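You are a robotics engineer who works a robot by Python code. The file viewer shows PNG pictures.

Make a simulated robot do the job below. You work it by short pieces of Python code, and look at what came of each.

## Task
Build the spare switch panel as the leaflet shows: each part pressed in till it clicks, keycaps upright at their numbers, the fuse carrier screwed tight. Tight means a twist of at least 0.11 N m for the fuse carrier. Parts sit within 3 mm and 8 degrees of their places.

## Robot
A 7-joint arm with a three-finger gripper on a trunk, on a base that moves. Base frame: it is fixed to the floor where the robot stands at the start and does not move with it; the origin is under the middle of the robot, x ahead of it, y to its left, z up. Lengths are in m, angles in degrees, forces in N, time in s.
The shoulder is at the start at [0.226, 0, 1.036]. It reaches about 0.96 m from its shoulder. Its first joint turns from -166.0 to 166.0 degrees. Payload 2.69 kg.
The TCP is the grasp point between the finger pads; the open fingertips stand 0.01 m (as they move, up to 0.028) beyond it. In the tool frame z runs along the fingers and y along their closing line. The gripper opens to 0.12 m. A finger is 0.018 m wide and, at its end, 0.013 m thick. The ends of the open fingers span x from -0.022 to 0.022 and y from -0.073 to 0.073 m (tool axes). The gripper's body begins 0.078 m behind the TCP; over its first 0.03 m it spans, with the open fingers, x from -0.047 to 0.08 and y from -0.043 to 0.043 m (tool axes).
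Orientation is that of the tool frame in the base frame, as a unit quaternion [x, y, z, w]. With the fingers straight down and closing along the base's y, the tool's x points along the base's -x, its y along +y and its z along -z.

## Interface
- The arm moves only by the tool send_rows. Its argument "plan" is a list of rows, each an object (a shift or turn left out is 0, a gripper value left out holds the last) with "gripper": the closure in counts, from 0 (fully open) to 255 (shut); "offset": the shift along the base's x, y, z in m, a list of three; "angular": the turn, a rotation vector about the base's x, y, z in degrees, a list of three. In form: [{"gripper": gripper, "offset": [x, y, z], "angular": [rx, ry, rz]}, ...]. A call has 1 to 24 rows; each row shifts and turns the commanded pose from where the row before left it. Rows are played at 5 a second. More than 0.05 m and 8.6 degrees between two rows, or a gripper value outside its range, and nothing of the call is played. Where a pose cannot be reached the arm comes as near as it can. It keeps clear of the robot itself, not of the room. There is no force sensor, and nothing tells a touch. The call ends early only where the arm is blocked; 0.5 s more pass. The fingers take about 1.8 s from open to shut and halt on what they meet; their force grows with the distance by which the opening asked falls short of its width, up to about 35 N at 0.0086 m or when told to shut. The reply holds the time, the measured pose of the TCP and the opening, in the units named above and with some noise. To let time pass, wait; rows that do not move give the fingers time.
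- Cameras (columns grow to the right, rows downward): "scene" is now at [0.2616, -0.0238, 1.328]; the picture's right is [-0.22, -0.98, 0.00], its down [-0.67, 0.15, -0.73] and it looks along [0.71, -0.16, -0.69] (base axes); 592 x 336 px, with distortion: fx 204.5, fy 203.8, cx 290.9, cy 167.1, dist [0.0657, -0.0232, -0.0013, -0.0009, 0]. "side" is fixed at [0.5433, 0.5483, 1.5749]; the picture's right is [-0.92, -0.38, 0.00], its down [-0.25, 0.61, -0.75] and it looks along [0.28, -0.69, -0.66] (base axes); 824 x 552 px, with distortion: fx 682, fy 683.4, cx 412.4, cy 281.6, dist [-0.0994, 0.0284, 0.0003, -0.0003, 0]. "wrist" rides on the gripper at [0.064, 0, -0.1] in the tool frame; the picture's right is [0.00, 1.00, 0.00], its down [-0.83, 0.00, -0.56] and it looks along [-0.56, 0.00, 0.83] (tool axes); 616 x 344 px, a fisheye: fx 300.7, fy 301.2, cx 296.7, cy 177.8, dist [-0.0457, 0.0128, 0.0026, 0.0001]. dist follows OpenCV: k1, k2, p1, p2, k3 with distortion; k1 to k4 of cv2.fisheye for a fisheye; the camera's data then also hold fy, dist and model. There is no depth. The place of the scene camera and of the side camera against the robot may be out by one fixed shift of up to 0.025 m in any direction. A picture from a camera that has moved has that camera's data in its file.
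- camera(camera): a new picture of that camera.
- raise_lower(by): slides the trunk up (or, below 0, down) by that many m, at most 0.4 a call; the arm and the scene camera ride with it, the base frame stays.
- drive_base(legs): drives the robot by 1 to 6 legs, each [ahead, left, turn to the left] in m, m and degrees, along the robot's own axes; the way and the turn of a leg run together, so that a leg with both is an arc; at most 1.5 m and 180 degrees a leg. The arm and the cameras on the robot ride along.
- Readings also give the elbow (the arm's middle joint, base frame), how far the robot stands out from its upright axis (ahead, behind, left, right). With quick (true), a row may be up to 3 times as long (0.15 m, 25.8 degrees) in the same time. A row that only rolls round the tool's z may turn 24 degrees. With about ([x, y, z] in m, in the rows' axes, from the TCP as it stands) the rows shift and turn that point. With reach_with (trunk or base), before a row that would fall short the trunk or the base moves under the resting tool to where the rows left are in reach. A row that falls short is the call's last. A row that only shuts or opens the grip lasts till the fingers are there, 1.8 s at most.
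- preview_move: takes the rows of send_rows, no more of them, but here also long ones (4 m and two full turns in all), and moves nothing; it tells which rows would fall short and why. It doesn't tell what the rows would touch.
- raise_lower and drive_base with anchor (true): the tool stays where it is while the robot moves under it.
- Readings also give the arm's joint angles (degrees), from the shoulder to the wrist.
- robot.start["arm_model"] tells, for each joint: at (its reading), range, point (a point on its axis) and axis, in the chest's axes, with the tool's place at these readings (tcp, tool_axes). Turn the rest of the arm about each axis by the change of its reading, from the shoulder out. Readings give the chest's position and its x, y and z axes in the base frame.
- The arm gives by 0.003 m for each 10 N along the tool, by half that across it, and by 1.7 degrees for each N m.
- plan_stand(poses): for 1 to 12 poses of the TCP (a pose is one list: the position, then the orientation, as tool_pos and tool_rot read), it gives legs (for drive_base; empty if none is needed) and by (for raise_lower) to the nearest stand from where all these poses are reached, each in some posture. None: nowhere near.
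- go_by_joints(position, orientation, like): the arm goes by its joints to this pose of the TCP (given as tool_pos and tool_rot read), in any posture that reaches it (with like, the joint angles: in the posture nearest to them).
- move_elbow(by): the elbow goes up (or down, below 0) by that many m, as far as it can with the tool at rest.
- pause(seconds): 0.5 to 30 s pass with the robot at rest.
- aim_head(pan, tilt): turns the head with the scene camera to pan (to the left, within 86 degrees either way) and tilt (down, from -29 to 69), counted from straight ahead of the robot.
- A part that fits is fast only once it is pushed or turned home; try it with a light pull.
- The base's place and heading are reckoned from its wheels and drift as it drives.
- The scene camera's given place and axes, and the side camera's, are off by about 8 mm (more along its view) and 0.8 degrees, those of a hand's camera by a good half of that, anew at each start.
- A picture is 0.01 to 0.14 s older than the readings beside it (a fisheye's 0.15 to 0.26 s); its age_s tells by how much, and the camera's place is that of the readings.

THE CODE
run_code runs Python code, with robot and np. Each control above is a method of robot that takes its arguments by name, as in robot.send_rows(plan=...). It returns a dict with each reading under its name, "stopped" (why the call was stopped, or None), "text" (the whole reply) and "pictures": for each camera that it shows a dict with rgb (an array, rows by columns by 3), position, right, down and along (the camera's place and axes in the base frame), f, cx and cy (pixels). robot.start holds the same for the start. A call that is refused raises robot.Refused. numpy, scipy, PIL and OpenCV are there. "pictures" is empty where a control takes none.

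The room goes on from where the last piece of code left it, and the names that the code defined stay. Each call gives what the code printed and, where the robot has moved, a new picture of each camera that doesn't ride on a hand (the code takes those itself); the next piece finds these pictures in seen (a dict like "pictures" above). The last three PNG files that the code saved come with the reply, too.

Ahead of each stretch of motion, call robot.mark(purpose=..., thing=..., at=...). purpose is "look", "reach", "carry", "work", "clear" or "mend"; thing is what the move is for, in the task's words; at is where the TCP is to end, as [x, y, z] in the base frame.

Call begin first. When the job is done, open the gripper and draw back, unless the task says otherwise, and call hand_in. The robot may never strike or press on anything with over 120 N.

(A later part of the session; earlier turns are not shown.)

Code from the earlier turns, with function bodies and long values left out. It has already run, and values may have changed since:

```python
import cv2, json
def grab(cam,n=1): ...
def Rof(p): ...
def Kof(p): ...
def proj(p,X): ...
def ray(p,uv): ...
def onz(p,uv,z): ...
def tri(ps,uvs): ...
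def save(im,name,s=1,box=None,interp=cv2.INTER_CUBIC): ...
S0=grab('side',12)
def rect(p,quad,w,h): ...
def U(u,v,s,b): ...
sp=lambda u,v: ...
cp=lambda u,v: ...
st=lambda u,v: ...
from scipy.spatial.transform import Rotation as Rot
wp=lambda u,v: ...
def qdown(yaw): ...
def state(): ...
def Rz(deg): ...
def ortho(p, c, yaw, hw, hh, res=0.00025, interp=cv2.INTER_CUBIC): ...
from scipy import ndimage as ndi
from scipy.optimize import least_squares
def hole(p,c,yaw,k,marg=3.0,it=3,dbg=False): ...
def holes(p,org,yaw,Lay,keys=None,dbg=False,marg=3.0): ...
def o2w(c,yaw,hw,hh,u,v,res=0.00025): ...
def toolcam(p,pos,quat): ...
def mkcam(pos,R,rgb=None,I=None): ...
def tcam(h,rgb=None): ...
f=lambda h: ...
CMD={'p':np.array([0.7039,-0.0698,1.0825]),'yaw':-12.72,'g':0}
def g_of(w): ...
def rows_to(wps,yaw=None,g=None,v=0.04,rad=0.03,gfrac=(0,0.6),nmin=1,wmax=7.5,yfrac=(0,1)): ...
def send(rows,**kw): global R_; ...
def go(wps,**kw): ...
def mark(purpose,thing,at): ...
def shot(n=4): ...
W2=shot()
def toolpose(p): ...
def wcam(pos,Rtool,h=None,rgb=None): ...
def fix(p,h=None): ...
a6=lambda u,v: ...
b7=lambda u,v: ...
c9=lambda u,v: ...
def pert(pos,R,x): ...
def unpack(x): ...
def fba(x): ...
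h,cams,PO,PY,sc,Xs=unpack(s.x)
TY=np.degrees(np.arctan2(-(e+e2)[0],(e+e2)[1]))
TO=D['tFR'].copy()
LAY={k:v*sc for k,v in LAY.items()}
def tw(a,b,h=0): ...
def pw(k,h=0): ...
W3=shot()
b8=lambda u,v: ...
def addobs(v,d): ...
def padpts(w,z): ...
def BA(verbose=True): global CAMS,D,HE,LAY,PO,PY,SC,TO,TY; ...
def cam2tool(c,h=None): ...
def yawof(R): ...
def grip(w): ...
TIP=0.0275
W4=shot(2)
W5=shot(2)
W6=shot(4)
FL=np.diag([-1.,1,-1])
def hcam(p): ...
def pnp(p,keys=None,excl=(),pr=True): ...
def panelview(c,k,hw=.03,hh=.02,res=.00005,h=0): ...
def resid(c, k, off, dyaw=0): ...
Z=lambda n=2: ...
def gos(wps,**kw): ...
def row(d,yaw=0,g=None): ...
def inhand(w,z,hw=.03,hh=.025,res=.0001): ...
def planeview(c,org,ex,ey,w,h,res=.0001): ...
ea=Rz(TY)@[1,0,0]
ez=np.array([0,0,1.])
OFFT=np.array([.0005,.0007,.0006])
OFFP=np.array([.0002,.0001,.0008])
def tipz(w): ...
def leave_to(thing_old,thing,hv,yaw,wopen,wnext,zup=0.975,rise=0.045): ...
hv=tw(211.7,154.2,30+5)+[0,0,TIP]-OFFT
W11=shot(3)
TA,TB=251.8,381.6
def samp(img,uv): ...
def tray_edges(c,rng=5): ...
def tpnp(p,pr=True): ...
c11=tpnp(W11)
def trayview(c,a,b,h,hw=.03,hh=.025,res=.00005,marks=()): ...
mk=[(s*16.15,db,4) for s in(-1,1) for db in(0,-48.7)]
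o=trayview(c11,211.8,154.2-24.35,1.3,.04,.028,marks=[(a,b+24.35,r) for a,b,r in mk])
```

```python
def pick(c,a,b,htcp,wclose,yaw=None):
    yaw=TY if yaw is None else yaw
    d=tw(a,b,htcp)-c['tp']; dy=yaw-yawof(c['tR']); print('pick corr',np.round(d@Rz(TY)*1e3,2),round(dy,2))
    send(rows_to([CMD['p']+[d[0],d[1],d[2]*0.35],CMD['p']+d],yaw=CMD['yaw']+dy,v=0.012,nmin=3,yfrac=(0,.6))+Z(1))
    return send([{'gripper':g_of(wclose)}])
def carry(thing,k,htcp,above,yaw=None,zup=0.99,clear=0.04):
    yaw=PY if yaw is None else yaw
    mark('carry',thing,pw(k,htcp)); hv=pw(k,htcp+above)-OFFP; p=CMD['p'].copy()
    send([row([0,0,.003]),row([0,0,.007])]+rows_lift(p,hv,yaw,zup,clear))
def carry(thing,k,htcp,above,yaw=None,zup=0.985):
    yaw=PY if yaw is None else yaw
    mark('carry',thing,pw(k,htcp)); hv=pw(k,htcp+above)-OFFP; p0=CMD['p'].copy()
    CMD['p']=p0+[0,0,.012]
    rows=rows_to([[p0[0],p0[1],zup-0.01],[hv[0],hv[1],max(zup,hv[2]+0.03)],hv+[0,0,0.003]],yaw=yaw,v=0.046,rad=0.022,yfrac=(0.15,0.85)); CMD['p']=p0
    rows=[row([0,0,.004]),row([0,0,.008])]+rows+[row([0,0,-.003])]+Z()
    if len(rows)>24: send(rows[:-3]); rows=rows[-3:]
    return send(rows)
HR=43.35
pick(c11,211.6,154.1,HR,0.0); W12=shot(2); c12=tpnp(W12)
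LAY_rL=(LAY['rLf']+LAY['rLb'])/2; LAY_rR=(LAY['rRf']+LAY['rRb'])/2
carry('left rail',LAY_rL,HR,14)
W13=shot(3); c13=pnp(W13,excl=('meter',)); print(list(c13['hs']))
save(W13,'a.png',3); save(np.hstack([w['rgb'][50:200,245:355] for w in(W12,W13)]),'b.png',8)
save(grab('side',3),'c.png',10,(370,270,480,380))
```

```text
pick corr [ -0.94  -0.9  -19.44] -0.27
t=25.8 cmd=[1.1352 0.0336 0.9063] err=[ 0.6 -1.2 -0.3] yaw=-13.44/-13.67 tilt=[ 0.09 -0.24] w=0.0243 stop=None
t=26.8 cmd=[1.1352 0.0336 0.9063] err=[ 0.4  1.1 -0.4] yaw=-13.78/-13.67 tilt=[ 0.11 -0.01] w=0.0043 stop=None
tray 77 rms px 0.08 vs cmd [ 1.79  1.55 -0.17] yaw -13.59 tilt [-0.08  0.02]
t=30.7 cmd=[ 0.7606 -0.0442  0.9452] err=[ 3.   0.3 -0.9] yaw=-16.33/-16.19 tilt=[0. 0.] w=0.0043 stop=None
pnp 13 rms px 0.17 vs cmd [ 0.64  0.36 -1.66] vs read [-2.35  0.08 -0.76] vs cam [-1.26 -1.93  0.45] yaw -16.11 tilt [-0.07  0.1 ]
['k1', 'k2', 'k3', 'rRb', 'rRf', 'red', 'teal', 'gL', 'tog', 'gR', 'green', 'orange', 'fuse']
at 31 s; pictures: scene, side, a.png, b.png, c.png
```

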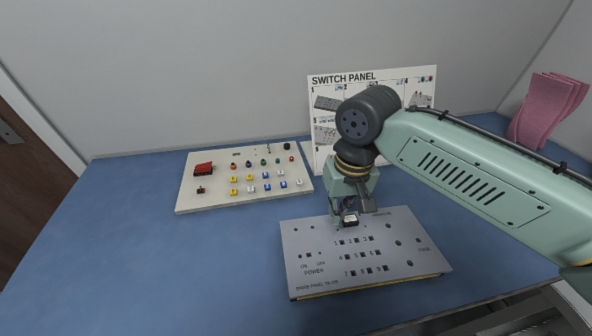

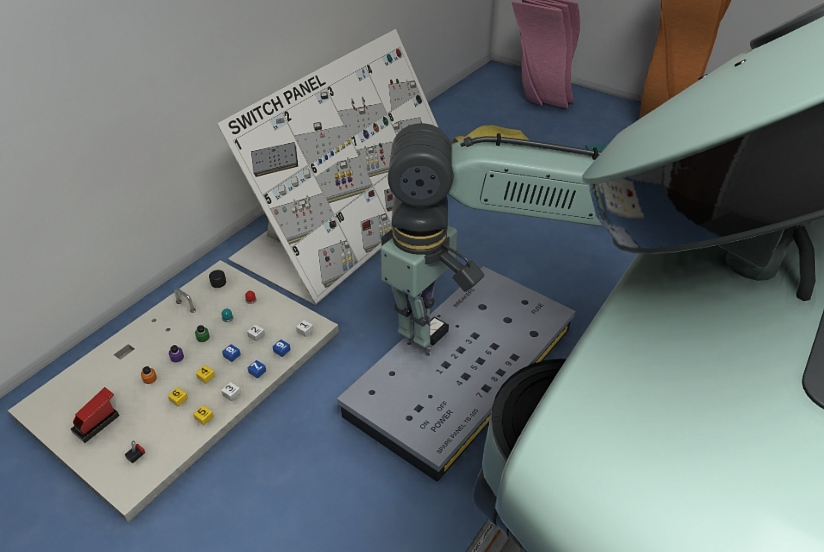

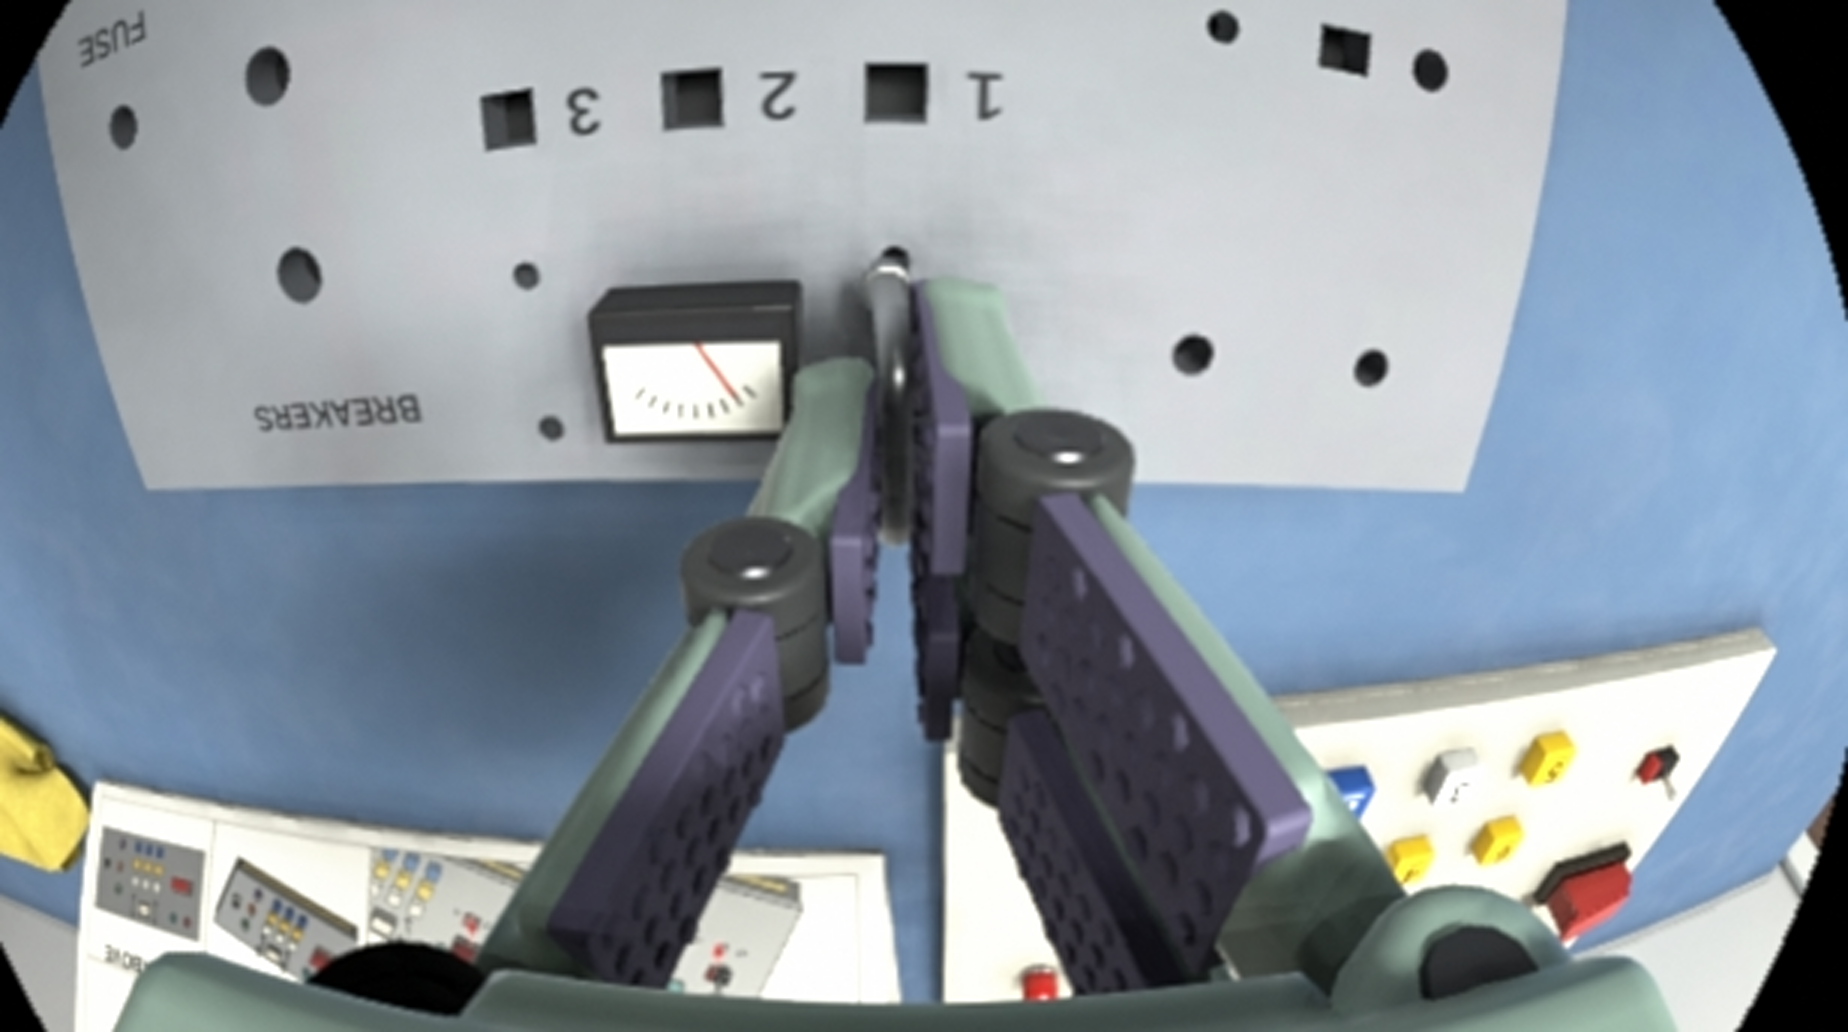

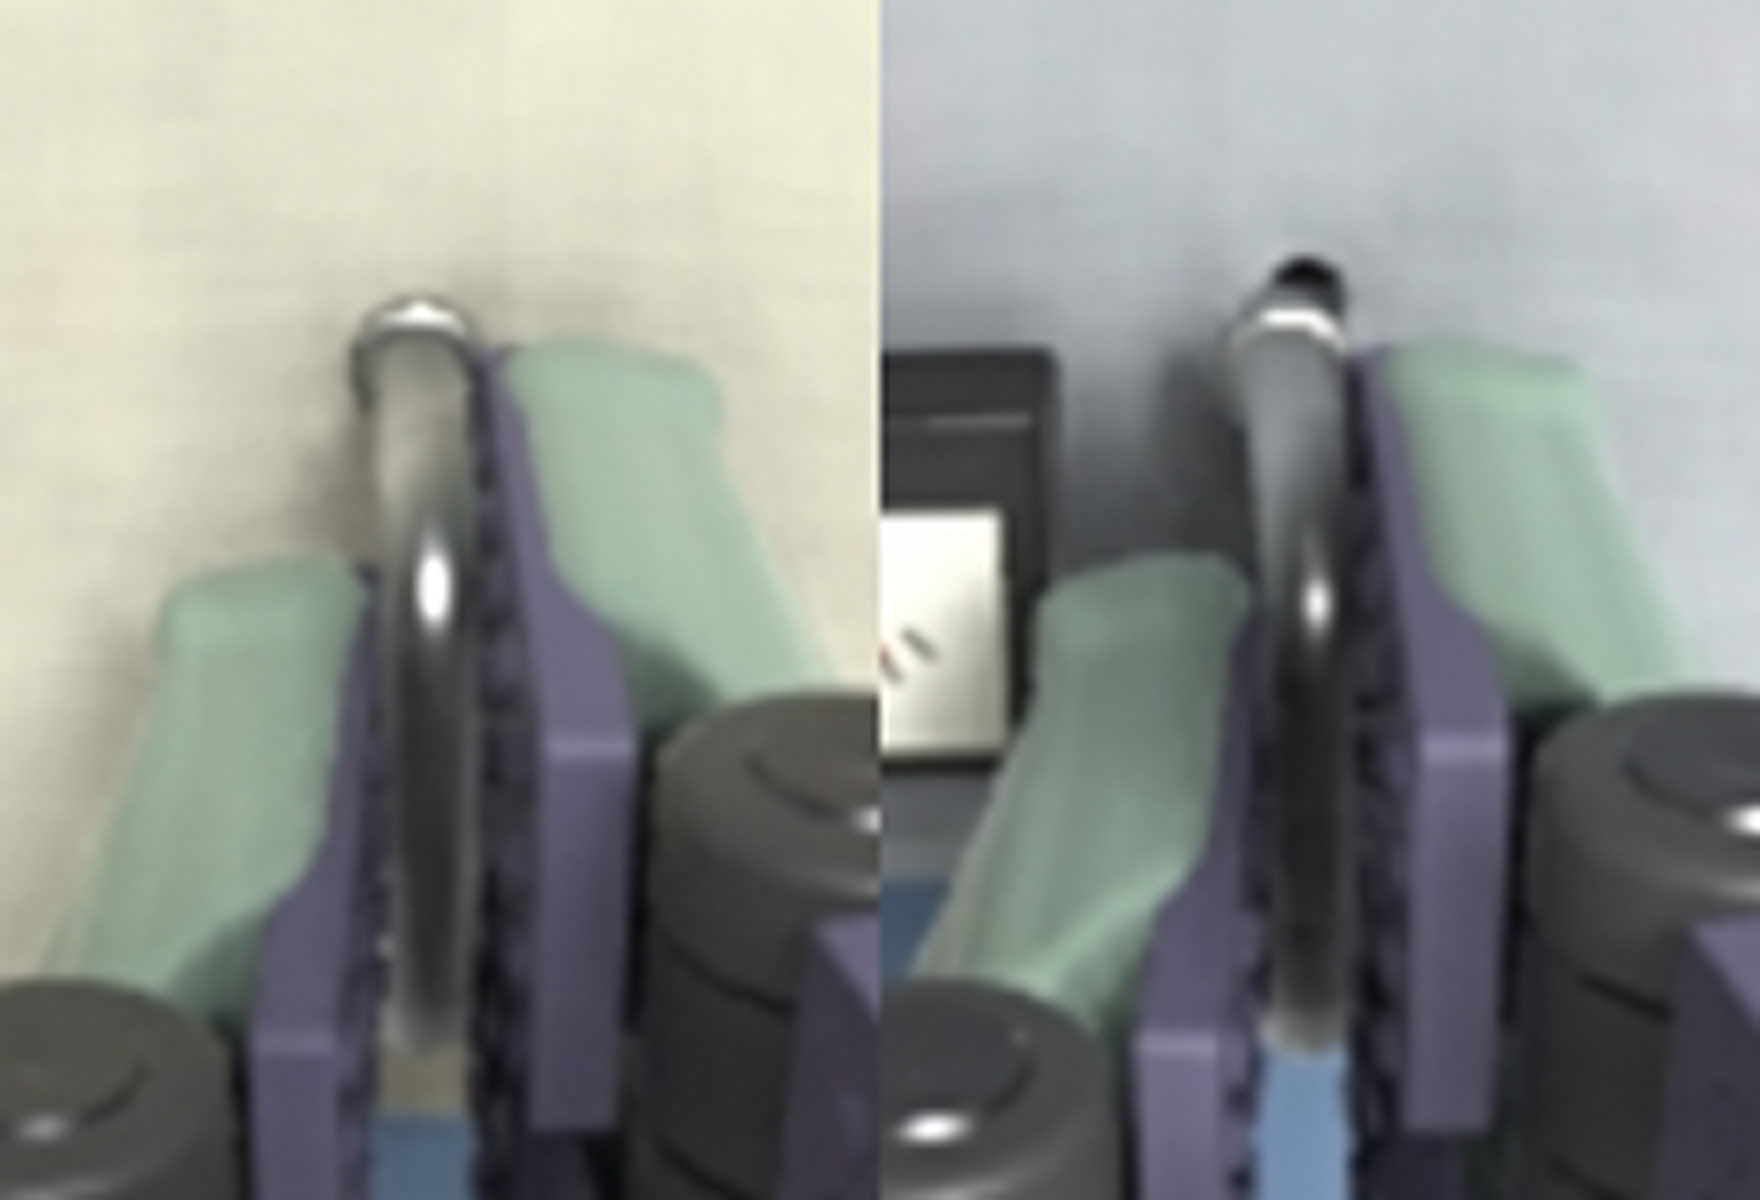

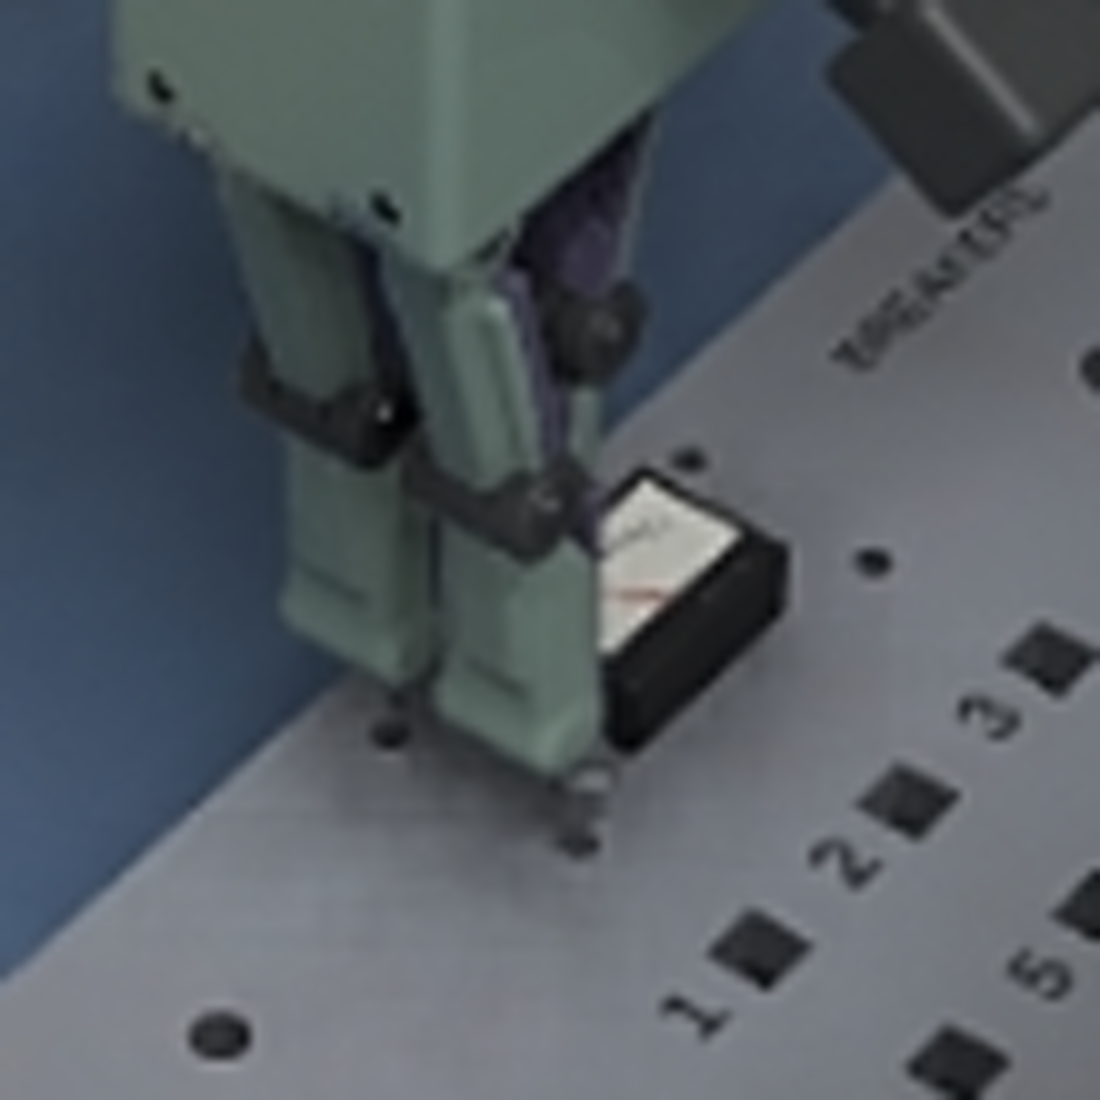

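```python
def gridded(w,z,x0=0,hw=.012,hh=.03,res=.00004):
    o=ortho(hcam(w),[x0/1e3,0,z/1e3],0,hw,hh,res)[0]
    o=np.clip(o,0,255); o=255*(o/255)**0.7
    for y in np.arange(-hw*1e3+2,hw*1e3,2): o[::(3 if abs(y)<.1 else 12),int((hw-y/1e3)/res)]=(255,0,0)
    for x in np.arange(-hh*1e3+2,hh*1e3,2): o[int((hh-x/1e3)/res),::(3 if abs(x)<.1 else 12)]=(255,0,0)
    return o
print((tw(211.6,154.1,0)-c12['tp'])@c12['tR']@FL*1e3)
save(np.hstack([gridded(W12,-41.3,-16,.008,.012,.00002),gridded(W13,-41.3,-16,.008,.012,.00002)]),'a.png')
save(np.hstack([gridded(W12,-15,0,.008,.024),gridded(W13,-15,0,.008,.024)]),'b.png')
```

```text
[ -0.163   -0.3305 -42.2928]
at 31 s; pictures: a.png, b.png
```

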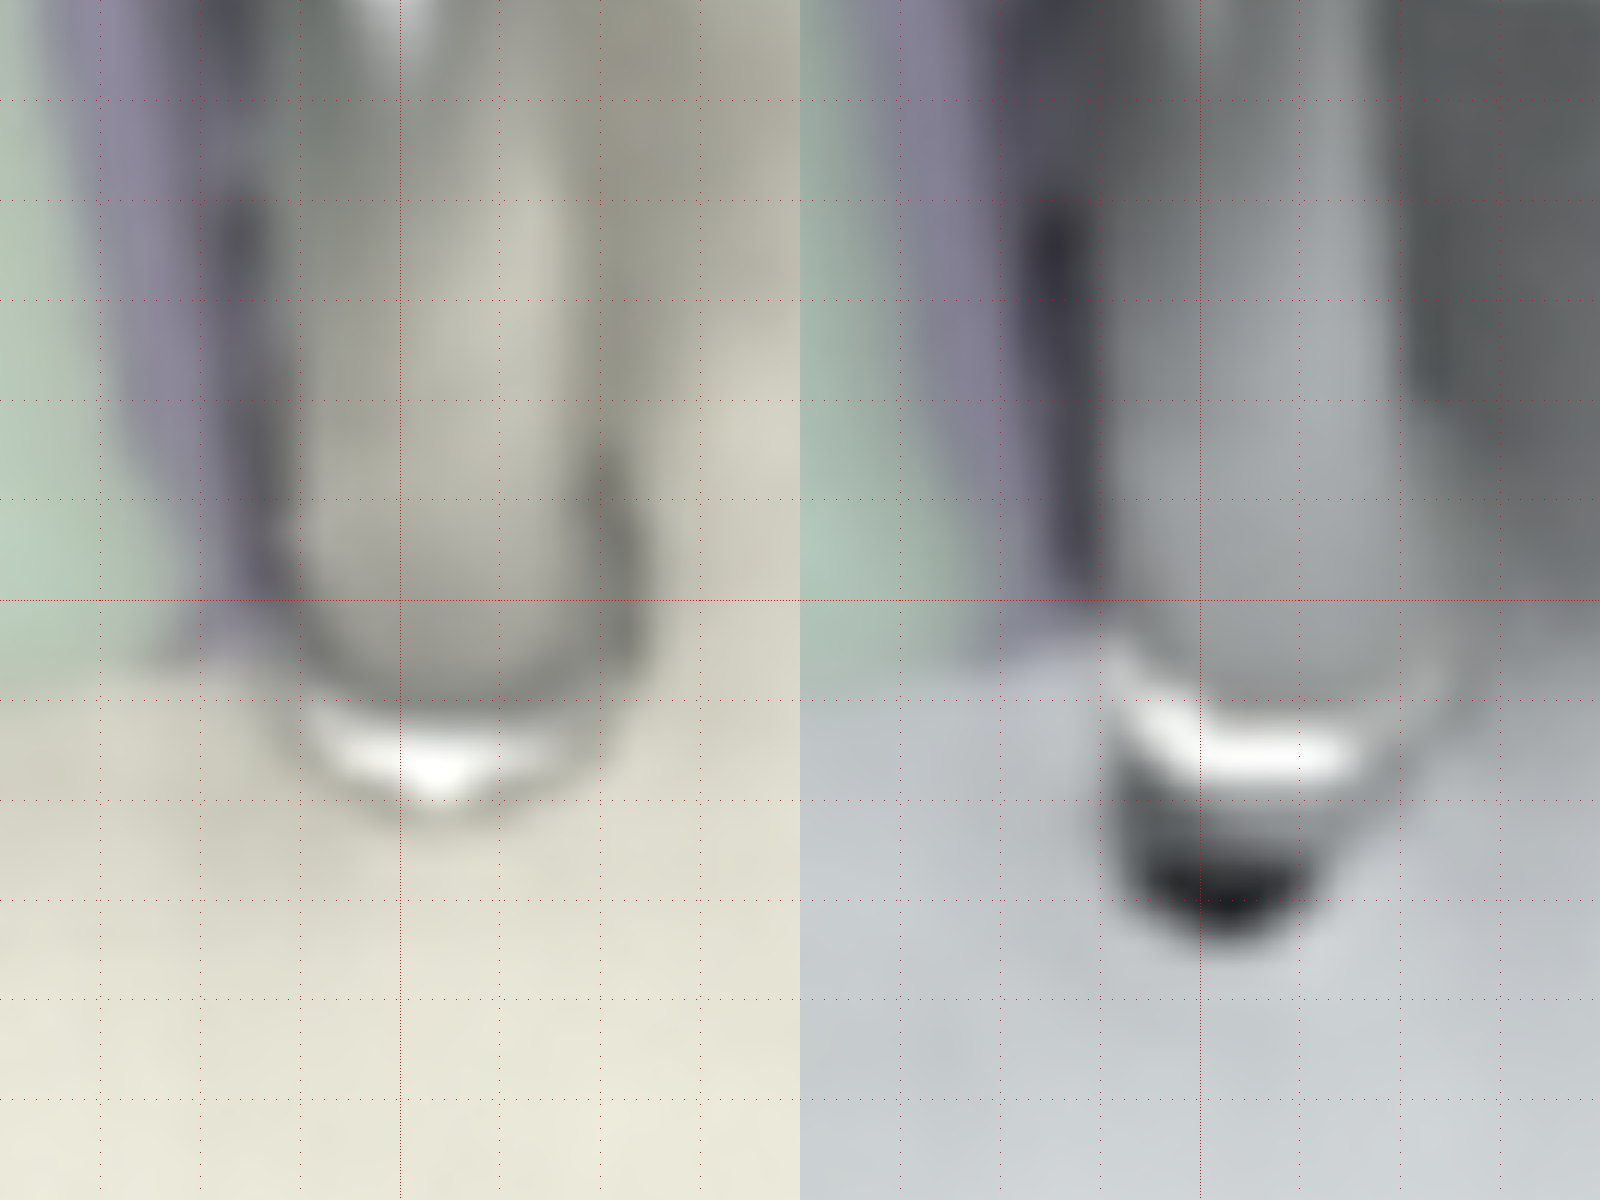

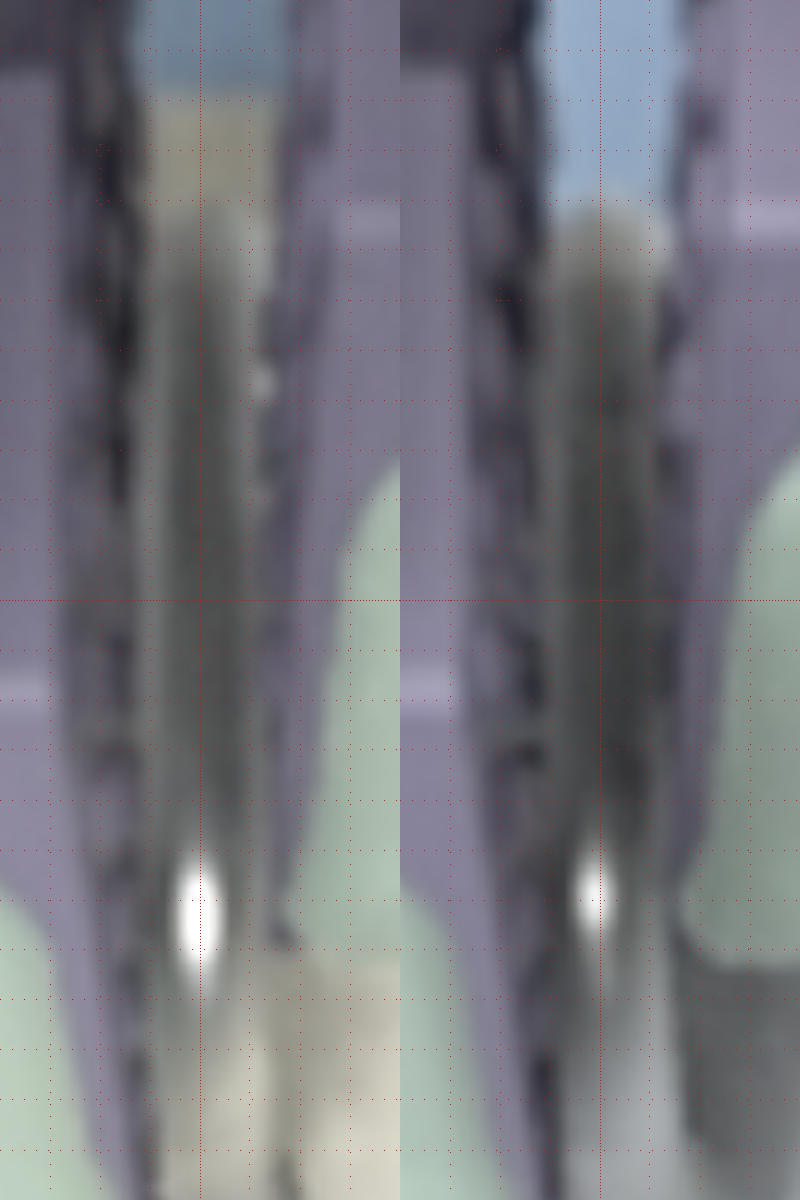

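```python
CMD['roll']=0.
def fwd(): return Rz(CMD['yaw'])@np.array([1.,0,0])
def align(c,k,off,above,roll=0,dyaw=0):
    dy=PY+dyaw-yawof(c['tR']); Rr=Rot.from_rotvec(np.radians(roll)*fwd()).as_matrix()
    pt=c['tp']+Rz(dy)@Rr@c['tR']@FL@(np.array(off)/1e3); d=pw(k,above)-pt
    r=row(d,dy); a=roll*fwd(); r['angular'][0]=round(float(a[0]),4); r['angular'][1]=round(float(a[1]),4); CMD['roll']+=roll
    return r
def show(c,k,off,dyaw=0):
    d,dy=resid(c,k,off,dyaw); d=d@Rz(PY)*1e3; print('  to go (fwd,left,up) mm',np.round(d,2),'yaw %.2f'%dy); return d
offR=[-0.15,-1.5,-42.3]; show(c13,LAY_rL,offR)
r=align(c13,LAY_rL,offR,10.5,roll=2.8); print(r)
send([r]+Z())
W14=shot(3); c14=pnp(W14,excl=('meter',)); show(c14,LAY_rL,offR)
save(np.hstack([gridded(W13,-41.3,-16,.008,.012,.00002),gridded(W14,-41.3,-16,.008,.012,.00002)]),'a.png')
save(grab('side',3),'c.png',14,(395,315,455,375))
```

```text
to go (fwd,left,up) mm [ -0.13   1.07 -12.59] yaw -0.08
{'offset': [-0.000408, -0.000925, -0.002067], 'angular': [2.6889, -0.7808, -0.08]}
t=31.4 cmd=[ 0.7602 -0.0451  0.9431] err=[1.9 0.7 0.5] yaw=-16.21/-16.27 tilt=[0.7  2.45] w=0.0043 stop=None
pnp 13 rms px 0.17 vs cmd [ 0.35 -0.42 -0.55] vs read [-1.55 -1.13 -1.01] vs cam [-1.73 -0.06 -0.19] yaw -16.15 tilt [0.66 2.63]
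  to go (fwd,left,up) mm [  0.07   0.96 -11.61] yaw -0.04
at 31 s; pictures: scene, side, a.png, c.png
```

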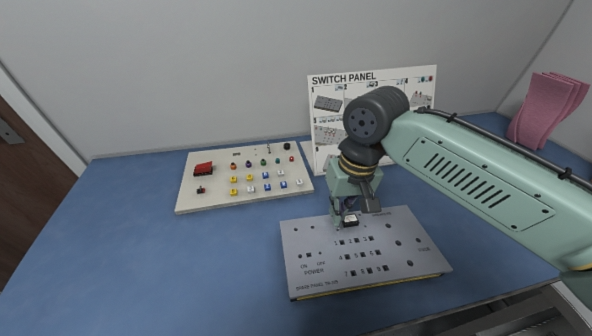

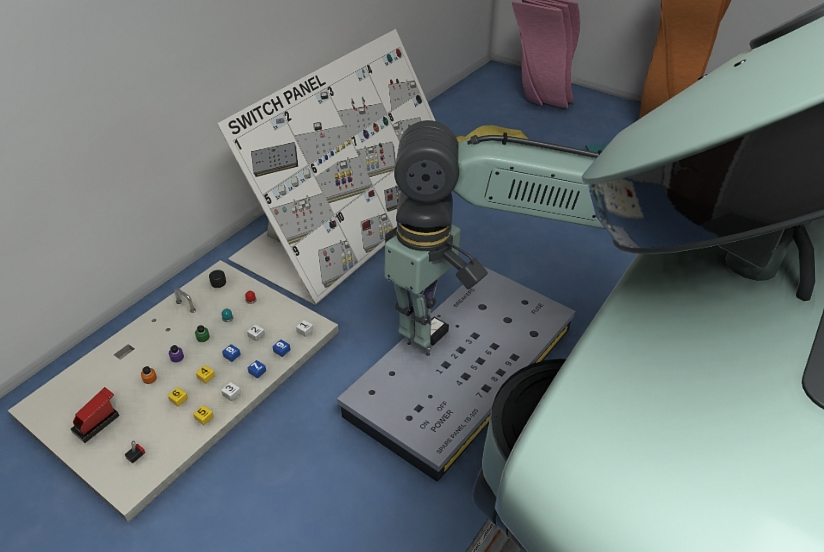

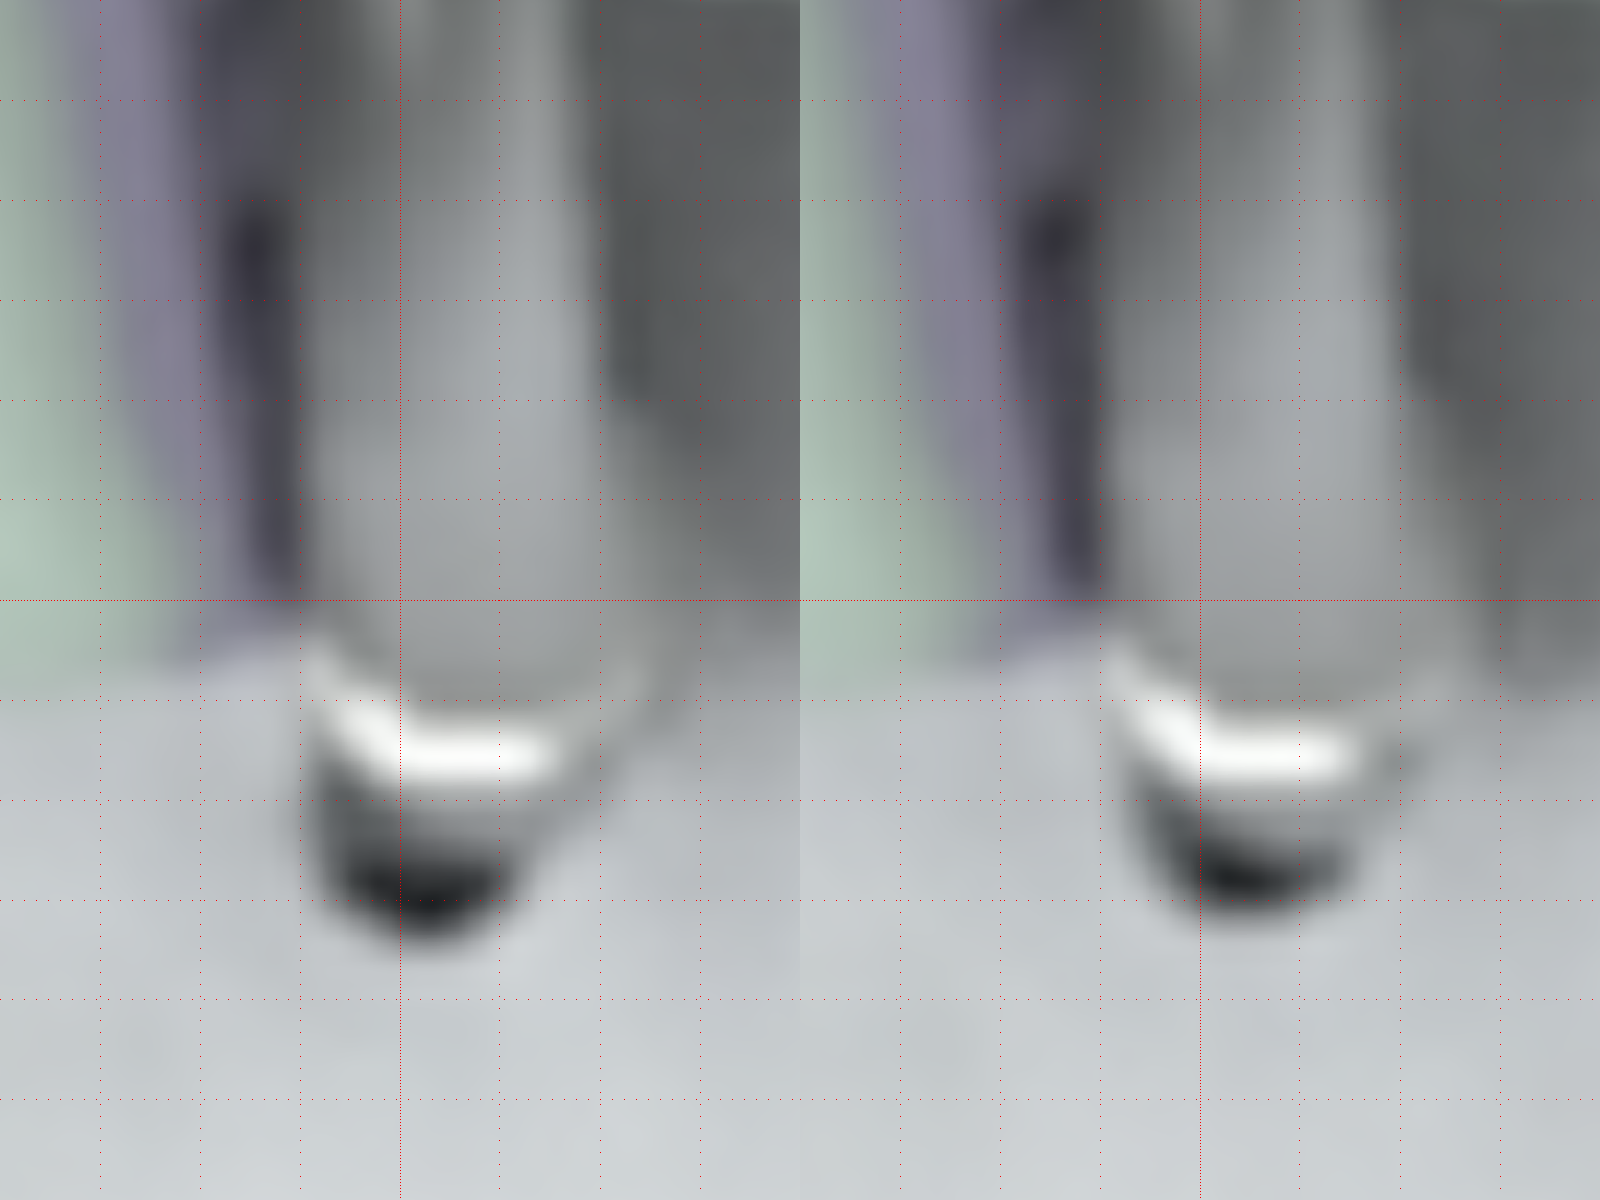

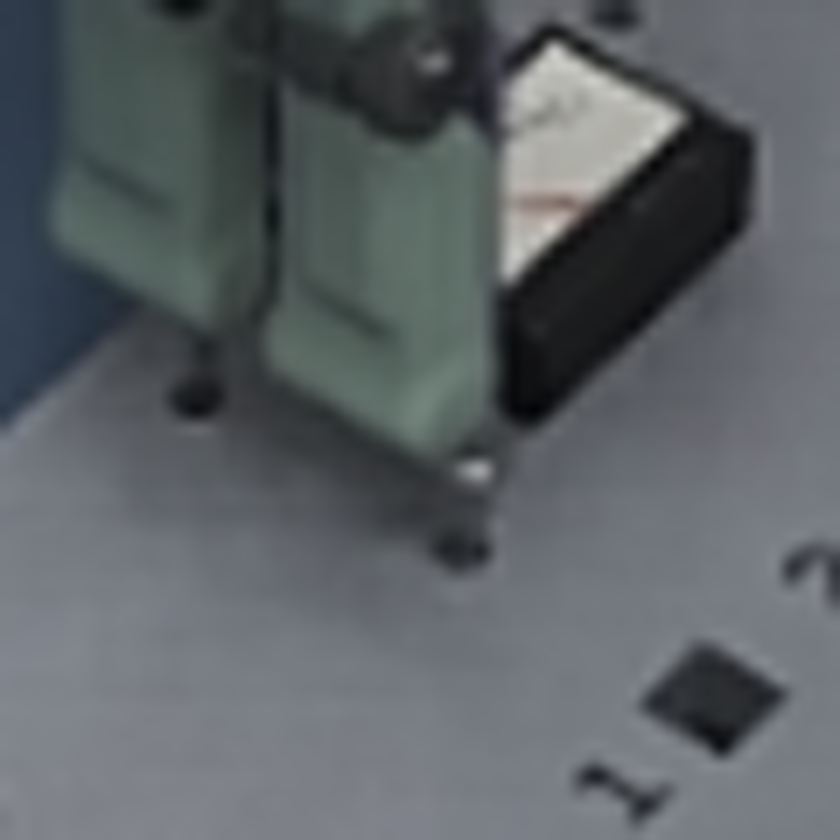

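```python
def enter(c,k,off,to=3.5,dyaw=0,excl=()):
    d,dy=resid(c,k,off,dyaw); dz=d[2]+to/1e3
    send([row([d[0],d[1],-0.0006],dy),row([0,0,(dz+.0006)*.3]),row([0,0,(dz+.0006)*.35]),row([0,0,(dz+.0006)*.35])]+Z())
    w=shot(2); c=pnp(w,excl=excl); show(c,k,off,dyaw); return w,c
W15,c15=enter(c14,LAY_rL,offR,3.5,excl=('meter','rLf','rLb'))
save(np.hstack([gridded(W14,-41.3,-16,.008,.012,.00002),gridded(W15,-41.3,-16,.008,.012,.00002)]),'a.png',.7)
```

```text
t=32.7 cmd=[ 0.7605 -0.0442  0.935 ] err=[ 1.7  0.  -0. ] yaw=-16.21/-16.31 tilt=[0.7  2.45] w=0.0043 stop=None
pnp 13 rms px 0.18 vs cmd [ 0.69  0.45 -0.53] vs read [-0.97  0.44 -0.51] vs cam [-1.26 -1.57 -0.6 ] yaw -16.12 tilt [0.62 2.54]
  to go (fwd,left,up) mm [-0.08 -0.86 -3.51] yaw -0.07
at 33 s; pictures: scene, side, a.png
```

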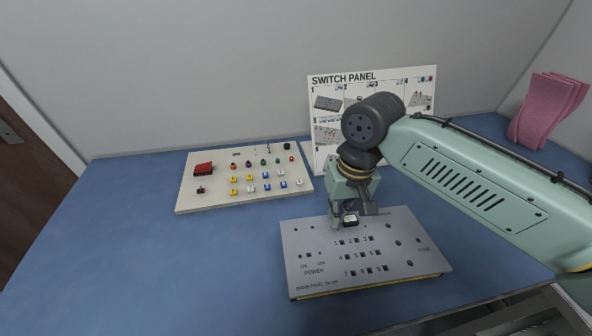

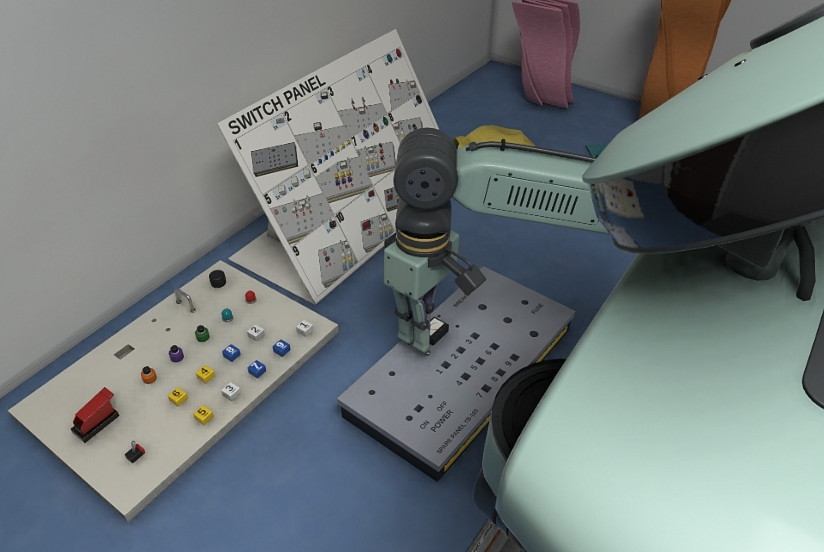

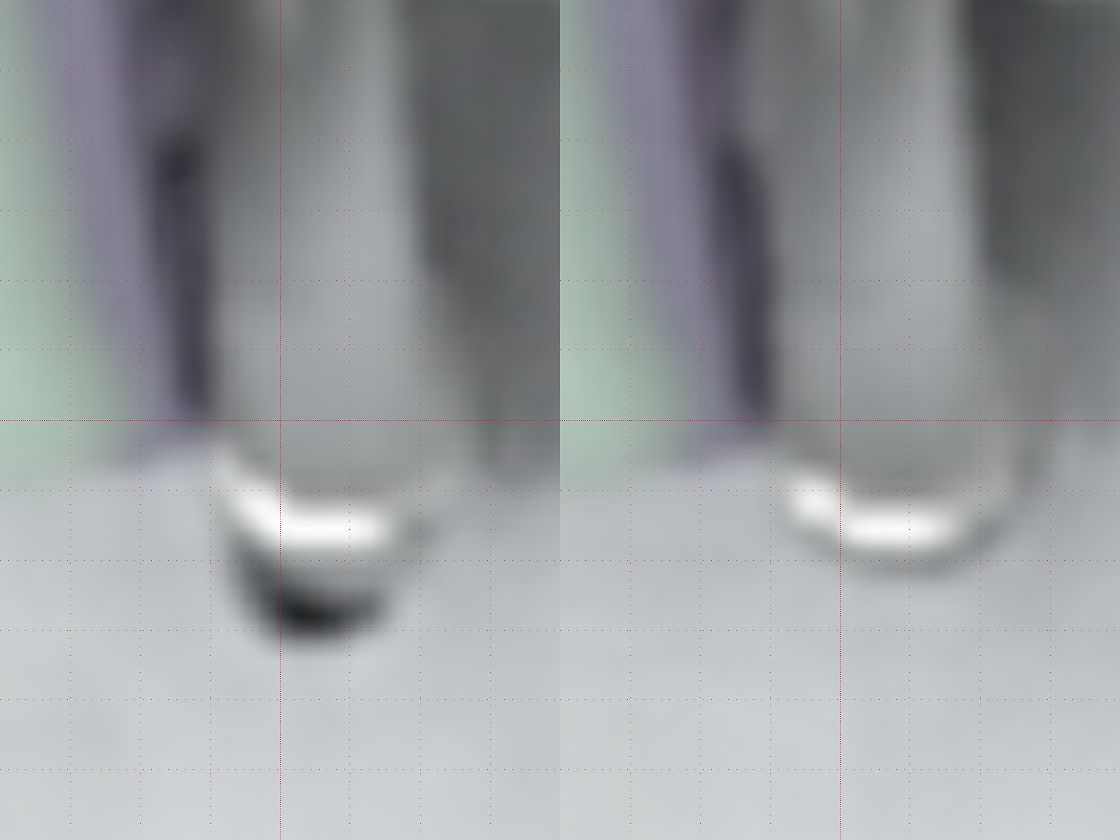

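```python
def press(thing,c,k,off,over=6.0,dyaw=0,excl=(),lat=0.6,pull=2.6,free=None):
    d,dy=resid(c,k,off,dyaw); free=(c['tp'][2]-CMD['p'][2]) if free is None else free
    mark('work',thing,c['tp']+d); dz=d[2]-over/1e3
    send([row([d[0]*lat,d[1]*lat,dz*.3]),row([0,0,dz*.35]),row([0,0,dz*.35])]+Z())
    w=shot(2); c=pnp(w,excl=excl); d=show(c,k,off,dyaw); z0=c['tp'][2]
    if abs(d[2])>1.3: print('NOT HOME?'); return w,c,False
    up=z0-CMD['p'][2]+pull/1e3
    send([row([0,0,up*.6]),row([0,0,up*.4])]+Z())
    w=shot(2); c=pnp(w,excl=excl); show(c,k,off,dyaw); rose=(c['tp'][2]-z0)*1e3; print('  rose %.2f'%rose)
    return w,c,rose<0.35
W16,c16,ok=press('left rail',c15,LAY_rL,offR,excl=('meter','rLf','rLb')); print(ok)
save(np.hstack([w['rgb'][50:200,245:355] for w in(W15,W16)]),'b.png',6)
```

```text
t=33.8 cmd=[ 0.7603 -0.0447  0.9255] err=[1.4 1.8 5.9] yaw=-16.32/-16.31 tilt=[0.7  2.45] w=0.0043 stop=None
pnp 13 rms px 0.18 vs cmd [0.33 0.67 5.54] vs read [-1.02 -1.12 -0.35] vs cam [-0.61 -1.04  0.05] yaw -16.12 tilt [0.83 2.51]
  to go (fwd,left,up) mm [ 0.22 -0.47 -0.07] yaw -0.07
t=34.7 cmd=[ 0.7603 -0.0447  0.9336] err=[1.1 0.7 0.4] yaw=-16.22/-16.31 tilt=[0.92 2.41] w=0.0043 stop=None
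pnp 13 rms px 0.18 vs cmd [ 0.02  0.49 -2.15] vs read [-1.04 -0.19 -2.5 ] vs cam [-0.81 -2.08 -2.4 ] yaw -16.10 tilt [0.82 2.58]
  to go (fwd,left,up) mm [ 0.5  -0.27 -0.53] yaw -0.09
  rose 0.45
False
at 35 s; pictures: scene, side, b.png
```

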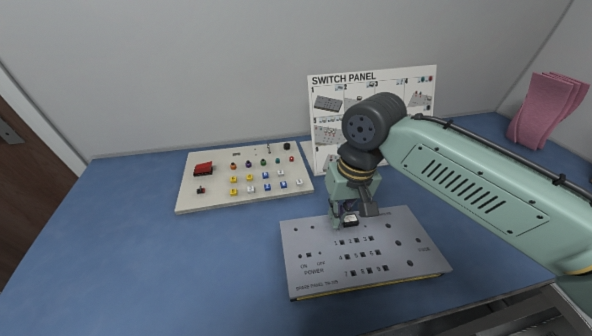

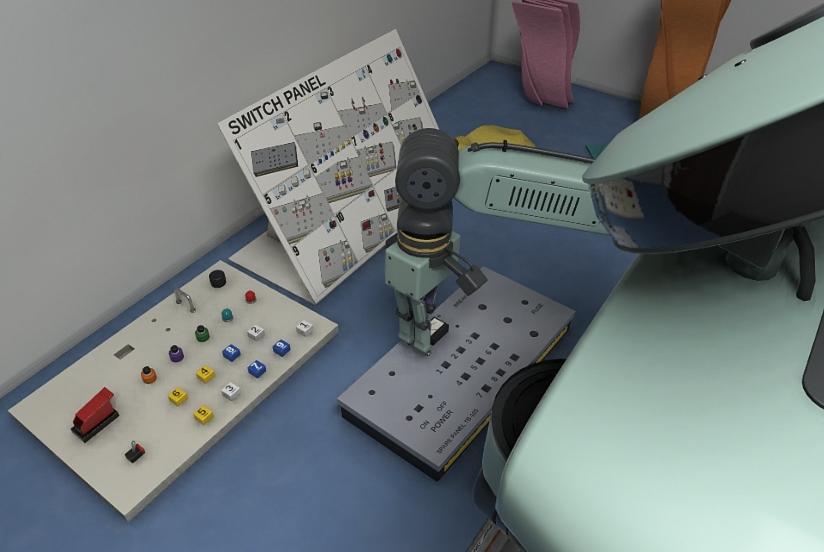

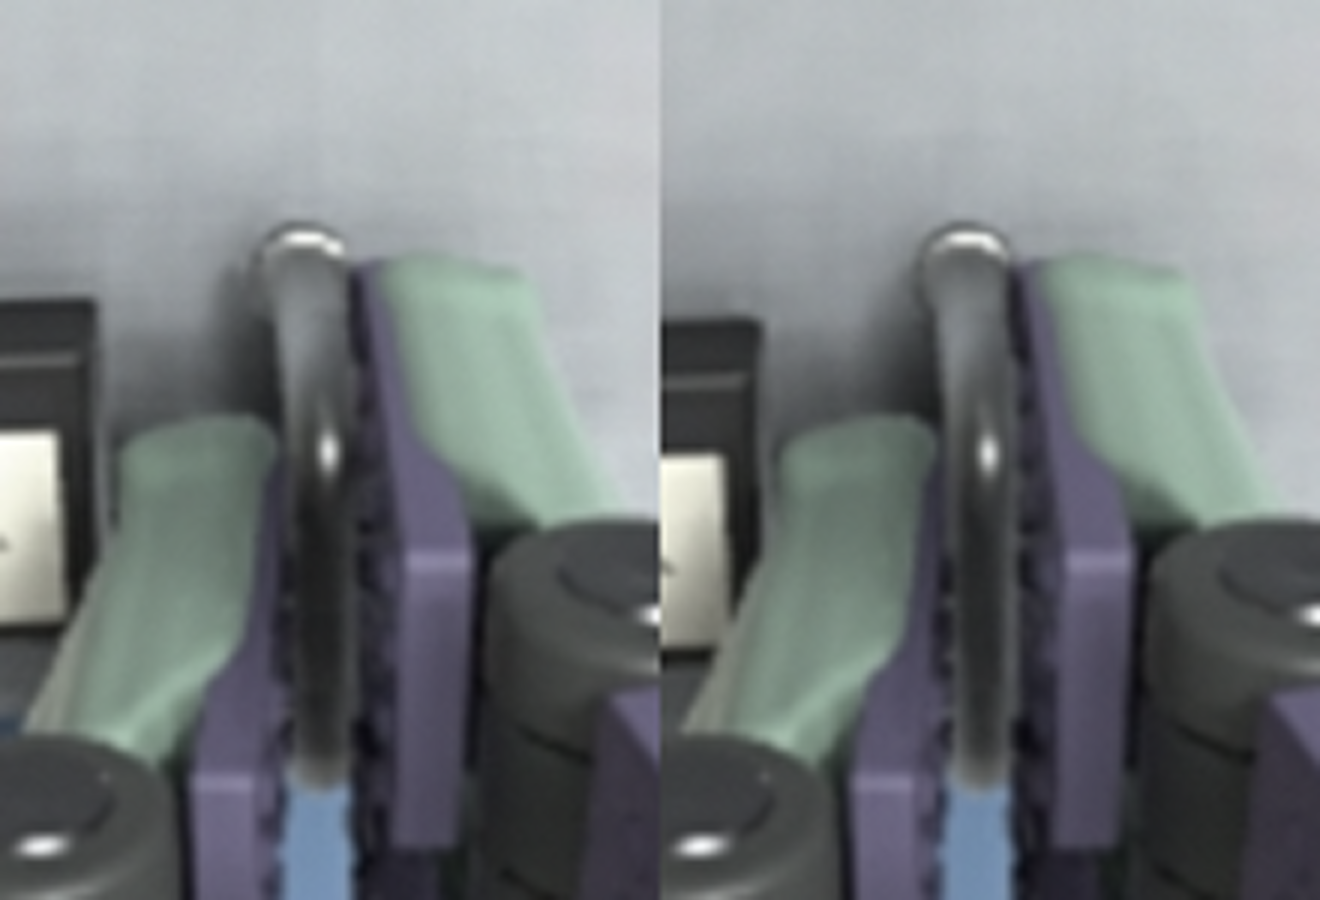

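```python
send([row([0,0,0.0015])]+Z())
W17=shot(2); c17=pnp(W17,excl=('meter','rLf','rLb')); show(c17,LAY_rL,offR)
save(np.hstack([gridded(W16,-41.3,-16,.008,.012,.00002),gridded(W17,-41.3,-16,.008,.012,.00002)]),'a.png',.7)
```

```text
t=35.4 cmd=[ 0.7603 -0.0447  0.9351] err=[1.8 0.3 0.3] yaw=-16.33/-16.31 tilt=[0.81 2.43] w=0.0043 stop=None
pnp 13 rms px 0.16 vs cmd [ 0.04  0.6  -0.15] vs read [-1.71  0.32 -0.4 ] vs cam [-0.93 -1.32 -0.18] yaw -16.12 tilt [0.68 2.49]
  to go (fwd,left,up) mm [ 0.58 -0.29 -4.02] yaw -0.07
at 35 s; pictures: scene, side, a.png
```

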